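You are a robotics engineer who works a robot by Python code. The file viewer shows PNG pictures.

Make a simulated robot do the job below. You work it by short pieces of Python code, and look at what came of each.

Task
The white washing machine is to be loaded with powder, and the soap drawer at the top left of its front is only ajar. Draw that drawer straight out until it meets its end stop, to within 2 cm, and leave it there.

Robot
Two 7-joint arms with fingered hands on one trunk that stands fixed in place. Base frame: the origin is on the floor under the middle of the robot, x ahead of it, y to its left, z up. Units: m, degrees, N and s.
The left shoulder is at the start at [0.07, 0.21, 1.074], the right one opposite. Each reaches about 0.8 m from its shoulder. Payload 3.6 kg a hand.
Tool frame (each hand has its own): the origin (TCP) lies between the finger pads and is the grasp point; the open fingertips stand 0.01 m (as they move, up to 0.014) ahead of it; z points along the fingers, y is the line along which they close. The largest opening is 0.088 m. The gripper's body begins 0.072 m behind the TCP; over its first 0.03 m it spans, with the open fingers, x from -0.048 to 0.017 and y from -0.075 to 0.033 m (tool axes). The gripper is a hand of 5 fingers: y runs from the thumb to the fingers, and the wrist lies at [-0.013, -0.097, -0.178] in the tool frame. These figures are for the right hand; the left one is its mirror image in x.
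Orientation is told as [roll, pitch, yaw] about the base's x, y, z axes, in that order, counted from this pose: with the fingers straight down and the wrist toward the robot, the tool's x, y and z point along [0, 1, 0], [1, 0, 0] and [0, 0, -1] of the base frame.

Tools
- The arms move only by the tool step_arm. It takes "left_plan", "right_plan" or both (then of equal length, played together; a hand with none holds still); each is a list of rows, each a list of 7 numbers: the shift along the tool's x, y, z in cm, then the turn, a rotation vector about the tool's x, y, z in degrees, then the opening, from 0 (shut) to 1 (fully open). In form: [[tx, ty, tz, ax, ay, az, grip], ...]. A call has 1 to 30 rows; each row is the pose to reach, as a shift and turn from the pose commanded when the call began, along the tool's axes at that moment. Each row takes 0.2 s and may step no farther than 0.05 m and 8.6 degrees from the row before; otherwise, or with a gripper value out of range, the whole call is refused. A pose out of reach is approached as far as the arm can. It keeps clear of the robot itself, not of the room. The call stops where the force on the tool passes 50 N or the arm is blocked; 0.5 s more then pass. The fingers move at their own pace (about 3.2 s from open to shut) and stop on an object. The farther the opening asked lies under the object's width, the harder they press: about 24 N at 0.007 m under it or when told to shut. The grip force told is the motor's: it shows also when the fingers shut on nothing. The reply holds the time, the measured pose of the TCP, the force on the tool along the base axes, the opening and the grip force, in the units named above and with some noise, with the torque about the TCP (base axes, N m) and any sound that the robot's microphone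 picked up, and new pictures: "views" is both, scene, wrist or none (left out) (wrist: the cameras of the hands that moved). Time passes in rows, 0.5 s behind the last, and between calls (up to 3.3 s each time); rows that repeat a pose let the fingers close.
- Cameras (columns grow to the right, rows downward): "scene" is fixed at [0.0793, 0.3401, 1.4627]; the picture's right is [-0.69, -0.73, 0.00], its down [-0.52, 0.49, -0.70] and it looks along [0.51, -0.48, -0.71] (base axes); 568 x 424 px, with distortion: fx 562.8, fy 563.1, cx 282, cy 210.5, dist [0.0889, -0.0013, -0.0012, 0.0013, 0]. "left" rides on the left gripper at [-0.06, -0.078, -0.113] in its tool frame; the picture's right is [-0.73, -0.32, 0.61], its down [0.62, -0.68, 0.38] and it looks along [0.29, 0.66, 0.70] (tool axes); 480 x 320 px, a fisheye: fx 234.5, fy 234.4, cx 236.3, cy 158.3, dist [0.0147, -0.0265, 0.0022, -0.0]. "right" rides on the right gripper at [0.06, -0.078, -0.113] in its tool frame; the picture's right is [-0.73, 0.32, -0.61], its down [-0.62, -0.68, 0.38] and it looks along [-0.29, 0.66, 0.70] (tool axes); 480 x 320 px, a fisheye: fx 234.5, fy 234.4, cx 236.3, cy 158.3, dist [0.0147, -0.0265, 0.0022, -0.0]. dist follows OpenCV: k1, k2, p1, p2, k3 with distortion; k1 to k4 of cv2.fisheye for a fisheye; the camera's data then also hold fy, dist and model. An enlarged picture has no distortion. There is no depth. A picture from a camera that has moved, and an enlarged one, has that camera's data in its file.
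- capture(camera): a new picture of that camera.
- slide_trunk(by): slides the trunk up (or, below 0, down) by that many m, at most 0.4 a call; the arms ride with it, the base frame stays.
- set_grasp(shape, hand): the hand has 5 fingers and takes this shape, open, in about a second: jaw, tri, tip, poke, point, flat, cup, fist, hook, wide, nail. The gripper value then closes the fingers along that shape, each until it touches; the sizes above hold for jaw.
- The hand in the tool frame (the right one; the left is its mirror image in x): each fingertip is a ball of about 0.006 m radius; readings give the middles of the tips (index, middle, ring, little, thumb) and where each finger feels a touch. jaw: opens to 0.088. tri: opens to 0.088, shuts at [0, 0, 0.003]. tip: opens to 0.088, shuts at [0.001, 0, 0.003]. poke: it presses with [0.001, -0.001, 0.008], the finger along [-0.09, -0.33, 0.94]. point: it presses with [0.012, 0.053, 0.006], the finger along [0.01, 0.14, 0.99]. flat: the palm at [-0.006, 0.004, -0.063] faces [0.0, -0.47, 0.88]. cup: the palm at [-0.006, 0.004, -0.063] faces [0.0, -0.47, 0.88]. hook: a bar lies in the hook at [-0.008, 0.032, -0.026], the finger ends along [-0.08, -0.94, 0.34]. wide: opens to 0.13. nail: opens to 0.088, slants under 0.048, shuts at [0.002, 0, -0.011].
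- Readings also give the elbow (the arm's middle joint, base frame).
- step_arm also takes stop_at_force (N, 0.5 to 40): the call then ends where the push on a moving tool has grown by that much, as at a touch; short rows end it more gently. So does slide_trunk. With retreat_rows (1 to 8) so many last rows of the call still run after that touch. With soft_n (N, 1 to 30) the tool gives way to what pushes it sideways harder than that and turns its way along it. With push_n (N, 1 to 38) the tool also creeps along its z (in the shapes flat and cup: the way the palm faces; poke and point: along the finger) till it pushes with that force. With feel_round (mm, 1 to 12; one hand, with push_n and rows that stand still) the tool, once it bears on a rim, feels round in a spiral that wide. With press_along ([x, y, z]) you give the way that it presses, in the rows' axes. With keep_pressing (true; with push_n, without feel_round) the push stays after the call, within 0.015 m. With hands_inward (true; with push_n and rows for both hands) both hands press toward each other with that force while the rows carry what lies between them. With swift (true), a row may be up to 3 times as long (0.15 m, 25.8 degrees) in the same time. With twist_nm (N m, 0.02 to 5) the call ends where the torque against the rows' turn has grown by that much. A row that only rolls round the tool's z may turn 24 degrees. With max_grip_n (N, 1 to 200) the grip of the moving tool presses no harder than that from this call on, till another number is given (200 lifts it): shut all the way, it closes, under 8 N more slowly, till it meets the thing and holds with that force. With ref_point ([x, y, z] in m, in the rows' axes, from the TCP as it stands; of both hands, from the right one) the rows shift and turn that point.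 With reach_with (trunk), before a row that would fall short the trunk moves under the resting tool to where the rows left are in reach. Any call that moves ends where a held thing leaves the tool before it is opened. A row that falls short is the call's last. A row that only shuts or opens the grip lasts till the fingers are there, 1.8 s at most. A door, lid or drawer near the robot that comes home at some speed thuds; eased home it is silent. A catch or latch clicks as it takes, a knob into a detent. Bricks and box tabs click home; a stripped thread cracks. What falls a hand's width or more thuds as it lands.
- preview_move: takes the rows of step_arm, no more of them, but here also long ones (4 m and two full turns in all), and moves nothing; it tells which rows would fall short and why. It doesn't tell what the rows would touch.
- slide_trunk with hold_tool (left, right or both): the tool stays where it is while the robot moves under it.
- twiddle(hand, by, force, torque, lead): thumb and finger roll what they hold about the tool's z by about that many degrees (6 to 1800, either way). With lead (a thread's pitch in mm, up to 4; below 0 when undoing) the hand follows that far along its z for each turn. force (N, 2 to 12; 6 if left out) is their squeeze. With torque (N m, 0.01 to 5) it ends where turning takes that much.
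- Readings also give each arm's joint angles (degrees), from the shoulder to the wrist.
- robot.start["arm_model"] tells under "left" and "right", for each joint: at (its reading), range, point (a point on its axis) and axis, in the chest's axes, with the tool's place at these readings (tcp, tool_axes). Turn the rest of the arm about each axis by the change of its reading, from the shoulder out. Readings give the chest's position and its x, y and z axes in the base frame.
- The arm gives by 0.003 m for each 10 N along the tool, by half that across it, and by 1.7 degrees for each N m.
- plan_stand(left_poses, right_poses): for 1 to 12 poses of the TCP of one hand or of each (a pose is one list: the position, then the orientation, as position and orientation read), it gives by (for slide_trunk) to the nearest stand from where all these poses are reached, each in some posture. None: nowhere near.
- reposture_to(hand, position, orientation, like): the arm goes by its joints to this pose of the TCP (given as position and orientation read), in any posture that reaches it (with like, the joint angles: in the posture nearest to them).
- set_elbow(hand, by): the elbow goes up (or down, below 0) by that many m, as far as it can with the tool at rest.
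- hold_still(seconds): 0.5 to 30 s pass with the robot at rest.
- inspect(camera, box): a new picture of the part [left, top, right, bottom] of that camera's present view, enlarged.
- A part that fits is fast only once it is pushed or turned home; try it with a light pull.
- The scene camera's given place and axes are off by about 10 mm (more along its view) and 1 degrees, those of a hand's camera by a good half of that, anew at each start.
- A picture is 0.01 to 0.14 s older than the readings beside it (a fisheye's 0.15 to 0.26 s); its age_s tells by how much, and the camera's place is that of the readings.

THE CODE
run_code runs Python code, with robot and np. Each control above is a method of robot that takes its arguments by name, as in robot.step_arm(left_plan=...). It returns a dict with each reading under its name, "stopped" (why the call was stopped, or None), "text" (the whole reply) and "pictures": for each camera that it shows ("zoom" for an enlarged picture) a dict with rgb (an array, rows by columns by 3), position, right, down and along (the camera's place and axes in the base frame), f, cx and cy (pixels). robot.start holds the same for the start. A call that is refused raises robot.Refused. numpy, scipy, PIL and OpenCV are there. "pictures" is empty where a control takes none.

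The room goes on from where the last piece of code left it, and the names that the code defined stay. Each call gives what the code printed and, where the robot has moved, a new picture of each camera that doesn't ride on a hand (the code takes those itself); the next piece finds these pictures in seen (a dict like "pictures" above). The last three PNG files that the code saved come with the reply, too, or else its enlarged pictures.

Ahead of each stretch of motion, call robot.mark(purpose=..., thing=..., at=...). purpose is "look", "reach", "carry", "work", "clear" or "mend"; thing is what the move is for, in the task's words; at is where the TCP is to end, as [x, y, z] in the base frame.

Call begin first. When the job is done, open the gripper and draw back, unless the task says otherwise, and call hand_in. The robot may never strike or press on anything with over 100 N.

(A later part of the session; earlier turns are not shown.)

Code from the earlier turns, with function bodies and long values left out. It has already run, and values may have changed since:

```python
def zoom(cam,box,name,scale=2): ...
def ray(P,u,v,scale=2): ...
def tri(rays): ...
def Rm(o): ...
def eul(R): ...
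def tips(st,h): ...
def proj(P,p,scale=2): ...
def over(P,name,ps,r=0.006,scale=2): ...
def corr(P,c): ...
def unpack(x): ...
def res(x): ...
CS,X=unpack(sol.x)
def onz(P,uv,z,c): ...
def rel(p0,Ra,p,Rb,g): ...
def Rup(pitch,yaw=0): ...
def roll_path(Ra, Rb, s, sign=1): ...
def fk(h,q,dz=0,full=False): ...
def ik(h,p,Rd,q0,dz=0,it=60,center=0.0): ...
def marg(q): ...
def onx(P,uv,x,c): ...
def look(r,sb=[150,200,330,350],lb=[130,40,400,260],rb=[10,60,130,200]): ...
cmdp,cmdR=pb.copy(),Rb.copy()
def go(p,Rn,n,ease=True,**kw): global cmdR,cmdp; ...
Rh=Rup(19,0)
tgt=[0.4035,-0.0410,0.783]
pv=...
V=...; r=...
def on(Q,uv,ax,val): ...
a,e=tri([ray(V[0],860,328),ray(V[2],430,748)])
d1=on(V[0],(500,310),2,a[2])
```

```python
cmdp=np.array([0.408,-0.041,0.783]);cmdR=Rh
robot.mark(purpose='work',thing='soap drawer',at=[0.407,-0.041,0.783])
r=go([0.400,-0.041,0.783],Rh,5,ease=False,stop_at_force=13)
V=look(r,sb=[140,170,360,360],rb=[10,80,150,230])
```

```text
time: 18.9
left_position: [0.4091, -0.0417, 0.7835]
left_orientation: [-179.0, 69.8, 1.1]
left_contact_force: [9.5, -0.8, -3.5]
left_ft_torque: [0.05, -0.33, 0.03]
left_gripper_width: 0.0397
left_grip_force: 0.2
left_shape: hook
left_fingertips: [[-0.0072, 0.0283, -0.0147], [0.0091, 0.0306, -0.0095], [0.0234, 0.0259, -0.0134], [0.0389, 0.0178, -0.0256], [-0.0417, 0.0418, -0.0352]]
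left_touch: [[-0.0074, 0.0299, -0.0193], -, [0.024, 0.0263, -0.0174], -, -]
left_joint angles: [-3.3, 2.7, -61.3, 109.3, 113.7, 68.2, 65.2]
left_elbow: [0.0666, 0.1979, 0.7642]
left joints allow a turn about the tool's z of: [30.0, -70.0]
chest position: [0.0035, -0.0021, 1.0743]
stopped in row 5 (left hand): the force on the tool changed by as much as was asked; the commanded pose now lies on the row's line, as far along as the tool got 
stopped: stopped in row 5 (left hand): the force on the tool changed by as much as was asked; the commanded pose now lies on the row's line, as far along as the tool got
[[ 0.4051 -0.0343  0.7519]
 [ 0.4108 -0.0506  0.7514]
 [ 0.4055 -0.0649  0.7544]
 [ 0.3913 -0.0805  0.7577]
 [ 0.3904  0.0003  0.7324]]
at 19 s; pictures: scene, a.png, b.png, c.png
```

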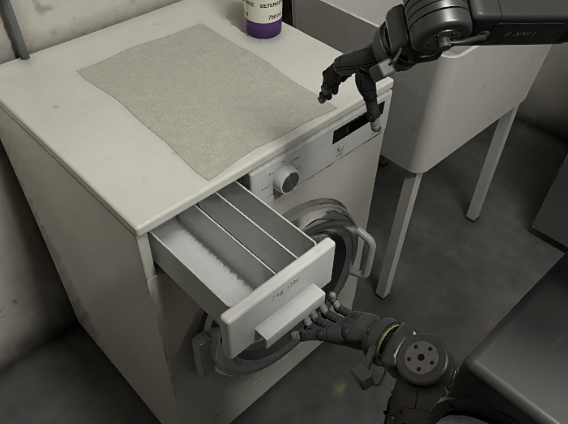

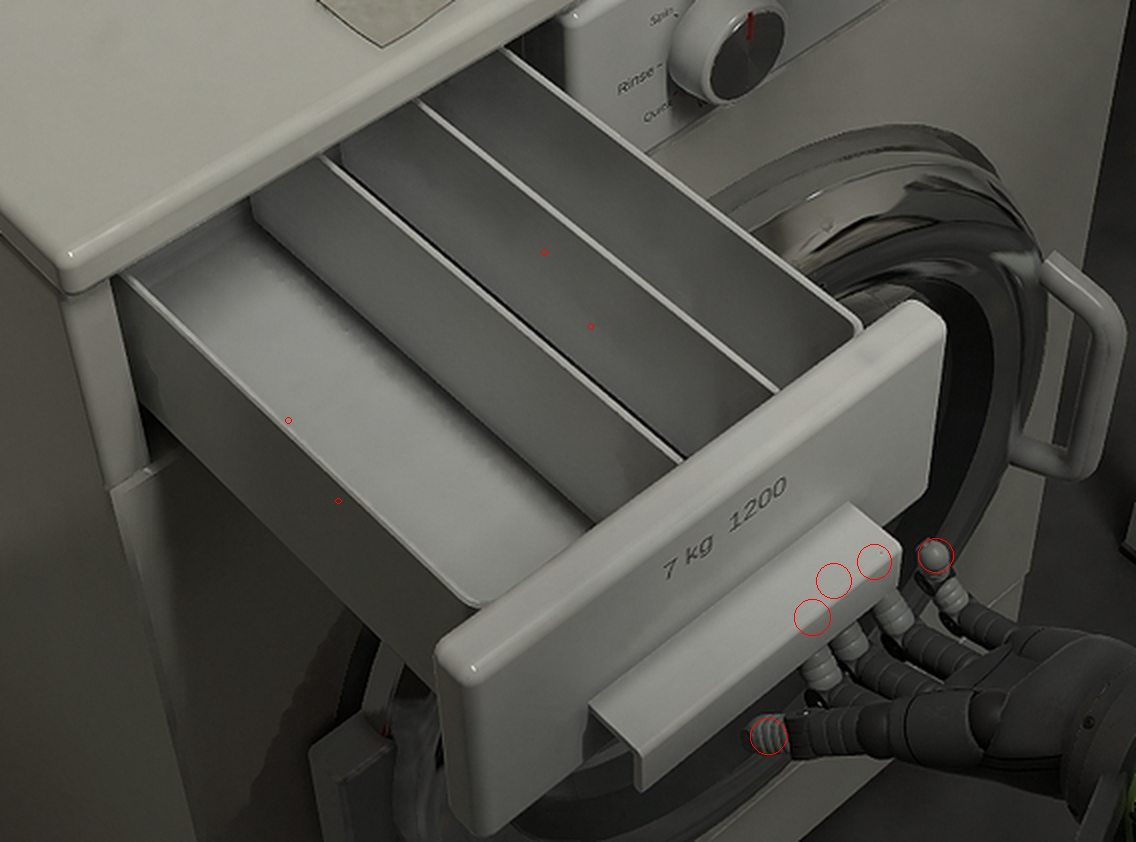

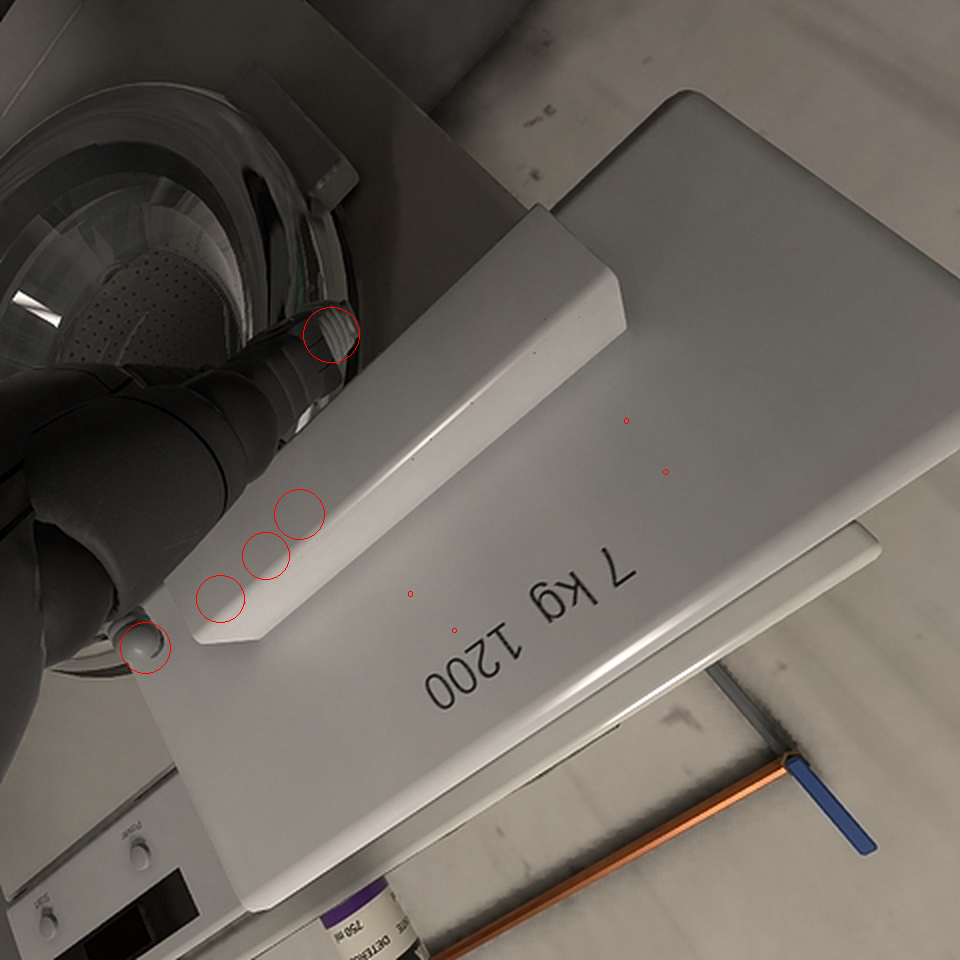

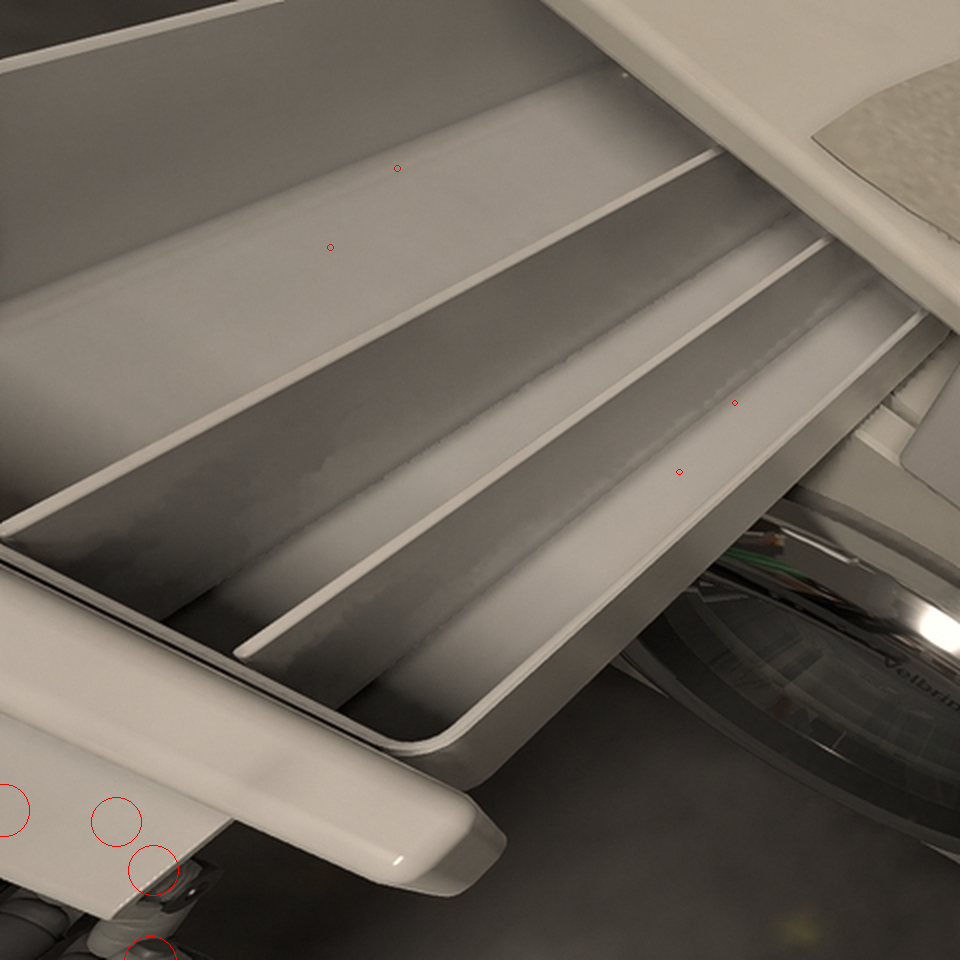

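```python
cmdp=np.array([0.407,-0.041,0.783]);cmdR=Rh
way=[[0.4125,-0.041,0.783],[0.4125,-0.041,0.776],[0.4125,-0.041,0.764],[0.412,-0.040,0.752],[0.406,-0.034,0.743],[0.394,-0.018,0.739],[0.380,0.008,0.738],[0.365,0.042,0.738],[0.351,0.08,0.738],[0.340,0.115,0.738],[0.333,0.14,0.738],[0.33,0.15,0.738]]
rows=[rel(cmdp,cmdR,p,Rh,1) for p in way]
pv=robot.preview_move(left_plan=rows)['text'];print(pv)
if pv.startswith('every'):
    robot.mark(purpose='clear',thing='soap drawer',at=way[-1])
    r=robot.step_arm(left_plan=rows);print(r['text'])
    H=zoom('scene',[140,170,360,360],'h.png')
    over(corr(H,CS['s']),'h.png',[[0.42316,0.05046,0.7669],[0.42347,-0.06945,0.7669]],r=0.001)
```

```text
every row is in reach
left fingertips at the last pose, as now bent (base frame): [[0.324, 0.157, 0.707], [0.33, 0.141, 0.706], [0.324, 0.126, 0.709], [0.31, 0.111, 0.713], [0.309, 0.192, 0.688]]
time: 22.3
left_position: [0.3282, 0.1499, 0.7377]
left_orientation: [179.9, 70.9, 0.1]
left_contact_force: [-0.1, -0.1, 0.4]
left_ft_torque: [-0.01, 0.01, 0.01]
left_gripper_width: 0.0396
left_grip_force: 0.1
left_shape: hook
left_fingertips: [[-0.007, 0.0275, -0.0149], [0.0091, 0.0306, -0.0095], [0.0229, 0.0263, -0.0139], [0.0389, 0.0178, -0.0256], [-0.0417, 0.0418, -0.0352]]
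left_joint angles: [-20.6, 40.7, -54.5, 127.9, 110.6, 62.8, 88.5]
left_elbow: [-0.0028, 0.3904, 0.837]
right_position: [0.5012, -0.2061, 0.9764]
right_orientation: [0.0, 0.1, -0.1]
right_contact_force: [0.3, 0.3, 0.5]
right_ft_torque: [0.0, -0.04, 0.0]
right_gripper_width: 0.0878
right_grip_force: 0.0
right_shape: jaw
right_fingertips: [[0.0045, 0.0484, 0.002], [-0.0091, 0.0501, 0.0029], [-0.0236, 0.0501, -0.0007], [-0.036, 0.0479, -0.0163], [-0.0003, -0.0505, 0.0015]]
right_joint angles: [100.5, 59.9, -86.1, 121.6, -111.4, 80.9, -117.1]
right_elbow: [0.2492, -0.4591, 1.1067]
left joints allow a turn about the tool's z of: [110.0, -50.0]
trunk travel left (down, up): [-0.61, 0.33]
chest position: [0.0027, -0.0007, 1.0729]
chest axes: [[1.0, 0.0, -0.0014], [0.0, 1.0, 0.0003], [0.0014, -0.0003, 1.0]]
h.png (421, 568, 3) {'position': array([0.0793, 0.3401, 1.4627]), 'right': array([-0.6863, -0.7273,  0.    ]), 'down': array([-0.517 ,  0.4879, -0.7034]), 'along': array([ 0.5115, -0.4827, -0.7108]), 'f': 1253.8, 'cx': 354.7, 'cy': 90.0, 'age_s': 0.085}
at 22 s; pictures: scene, h.png
```

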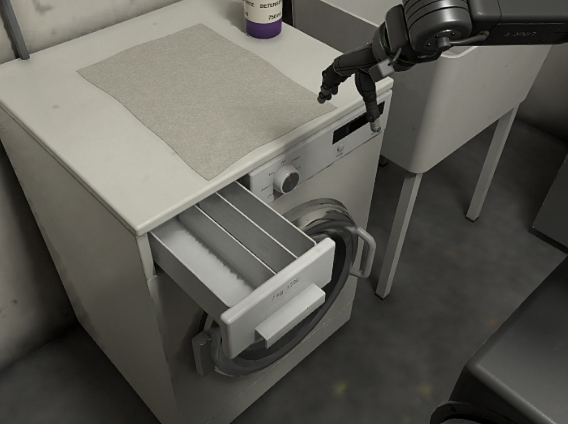

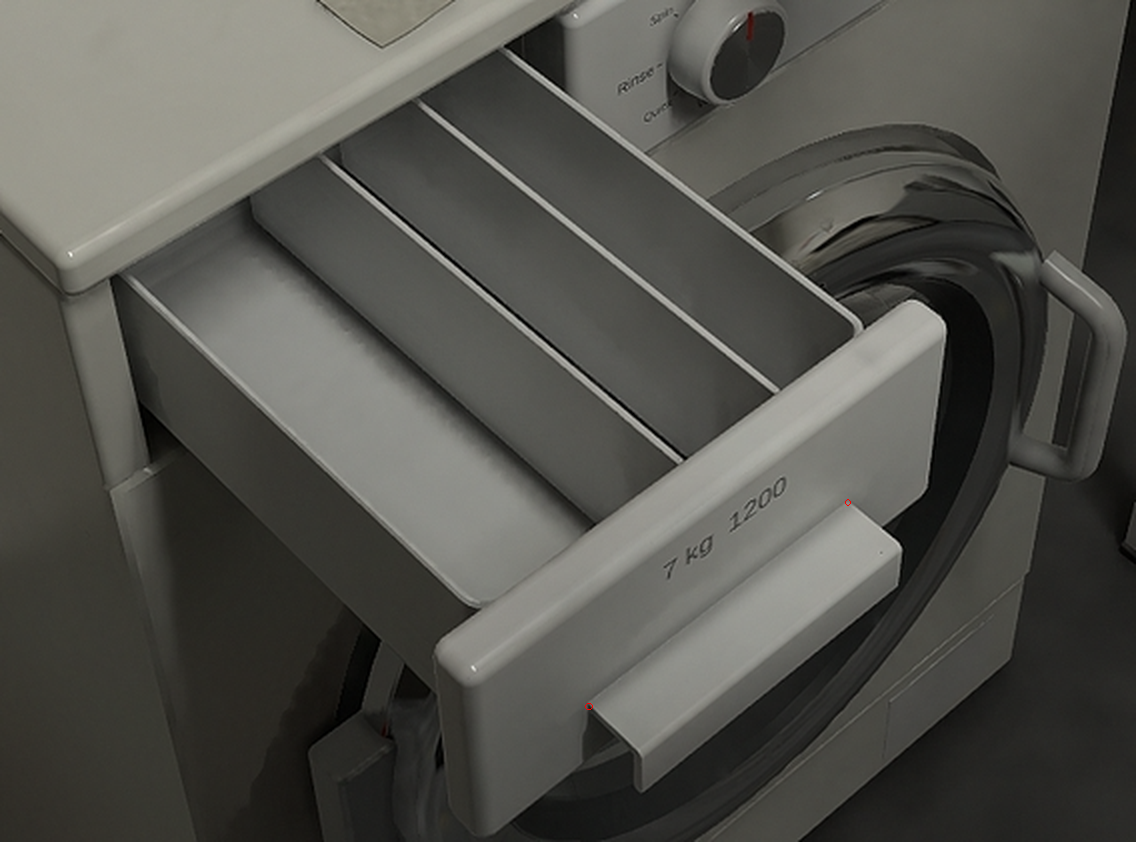

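Request:
hand_in()

```text
Handed in.
```

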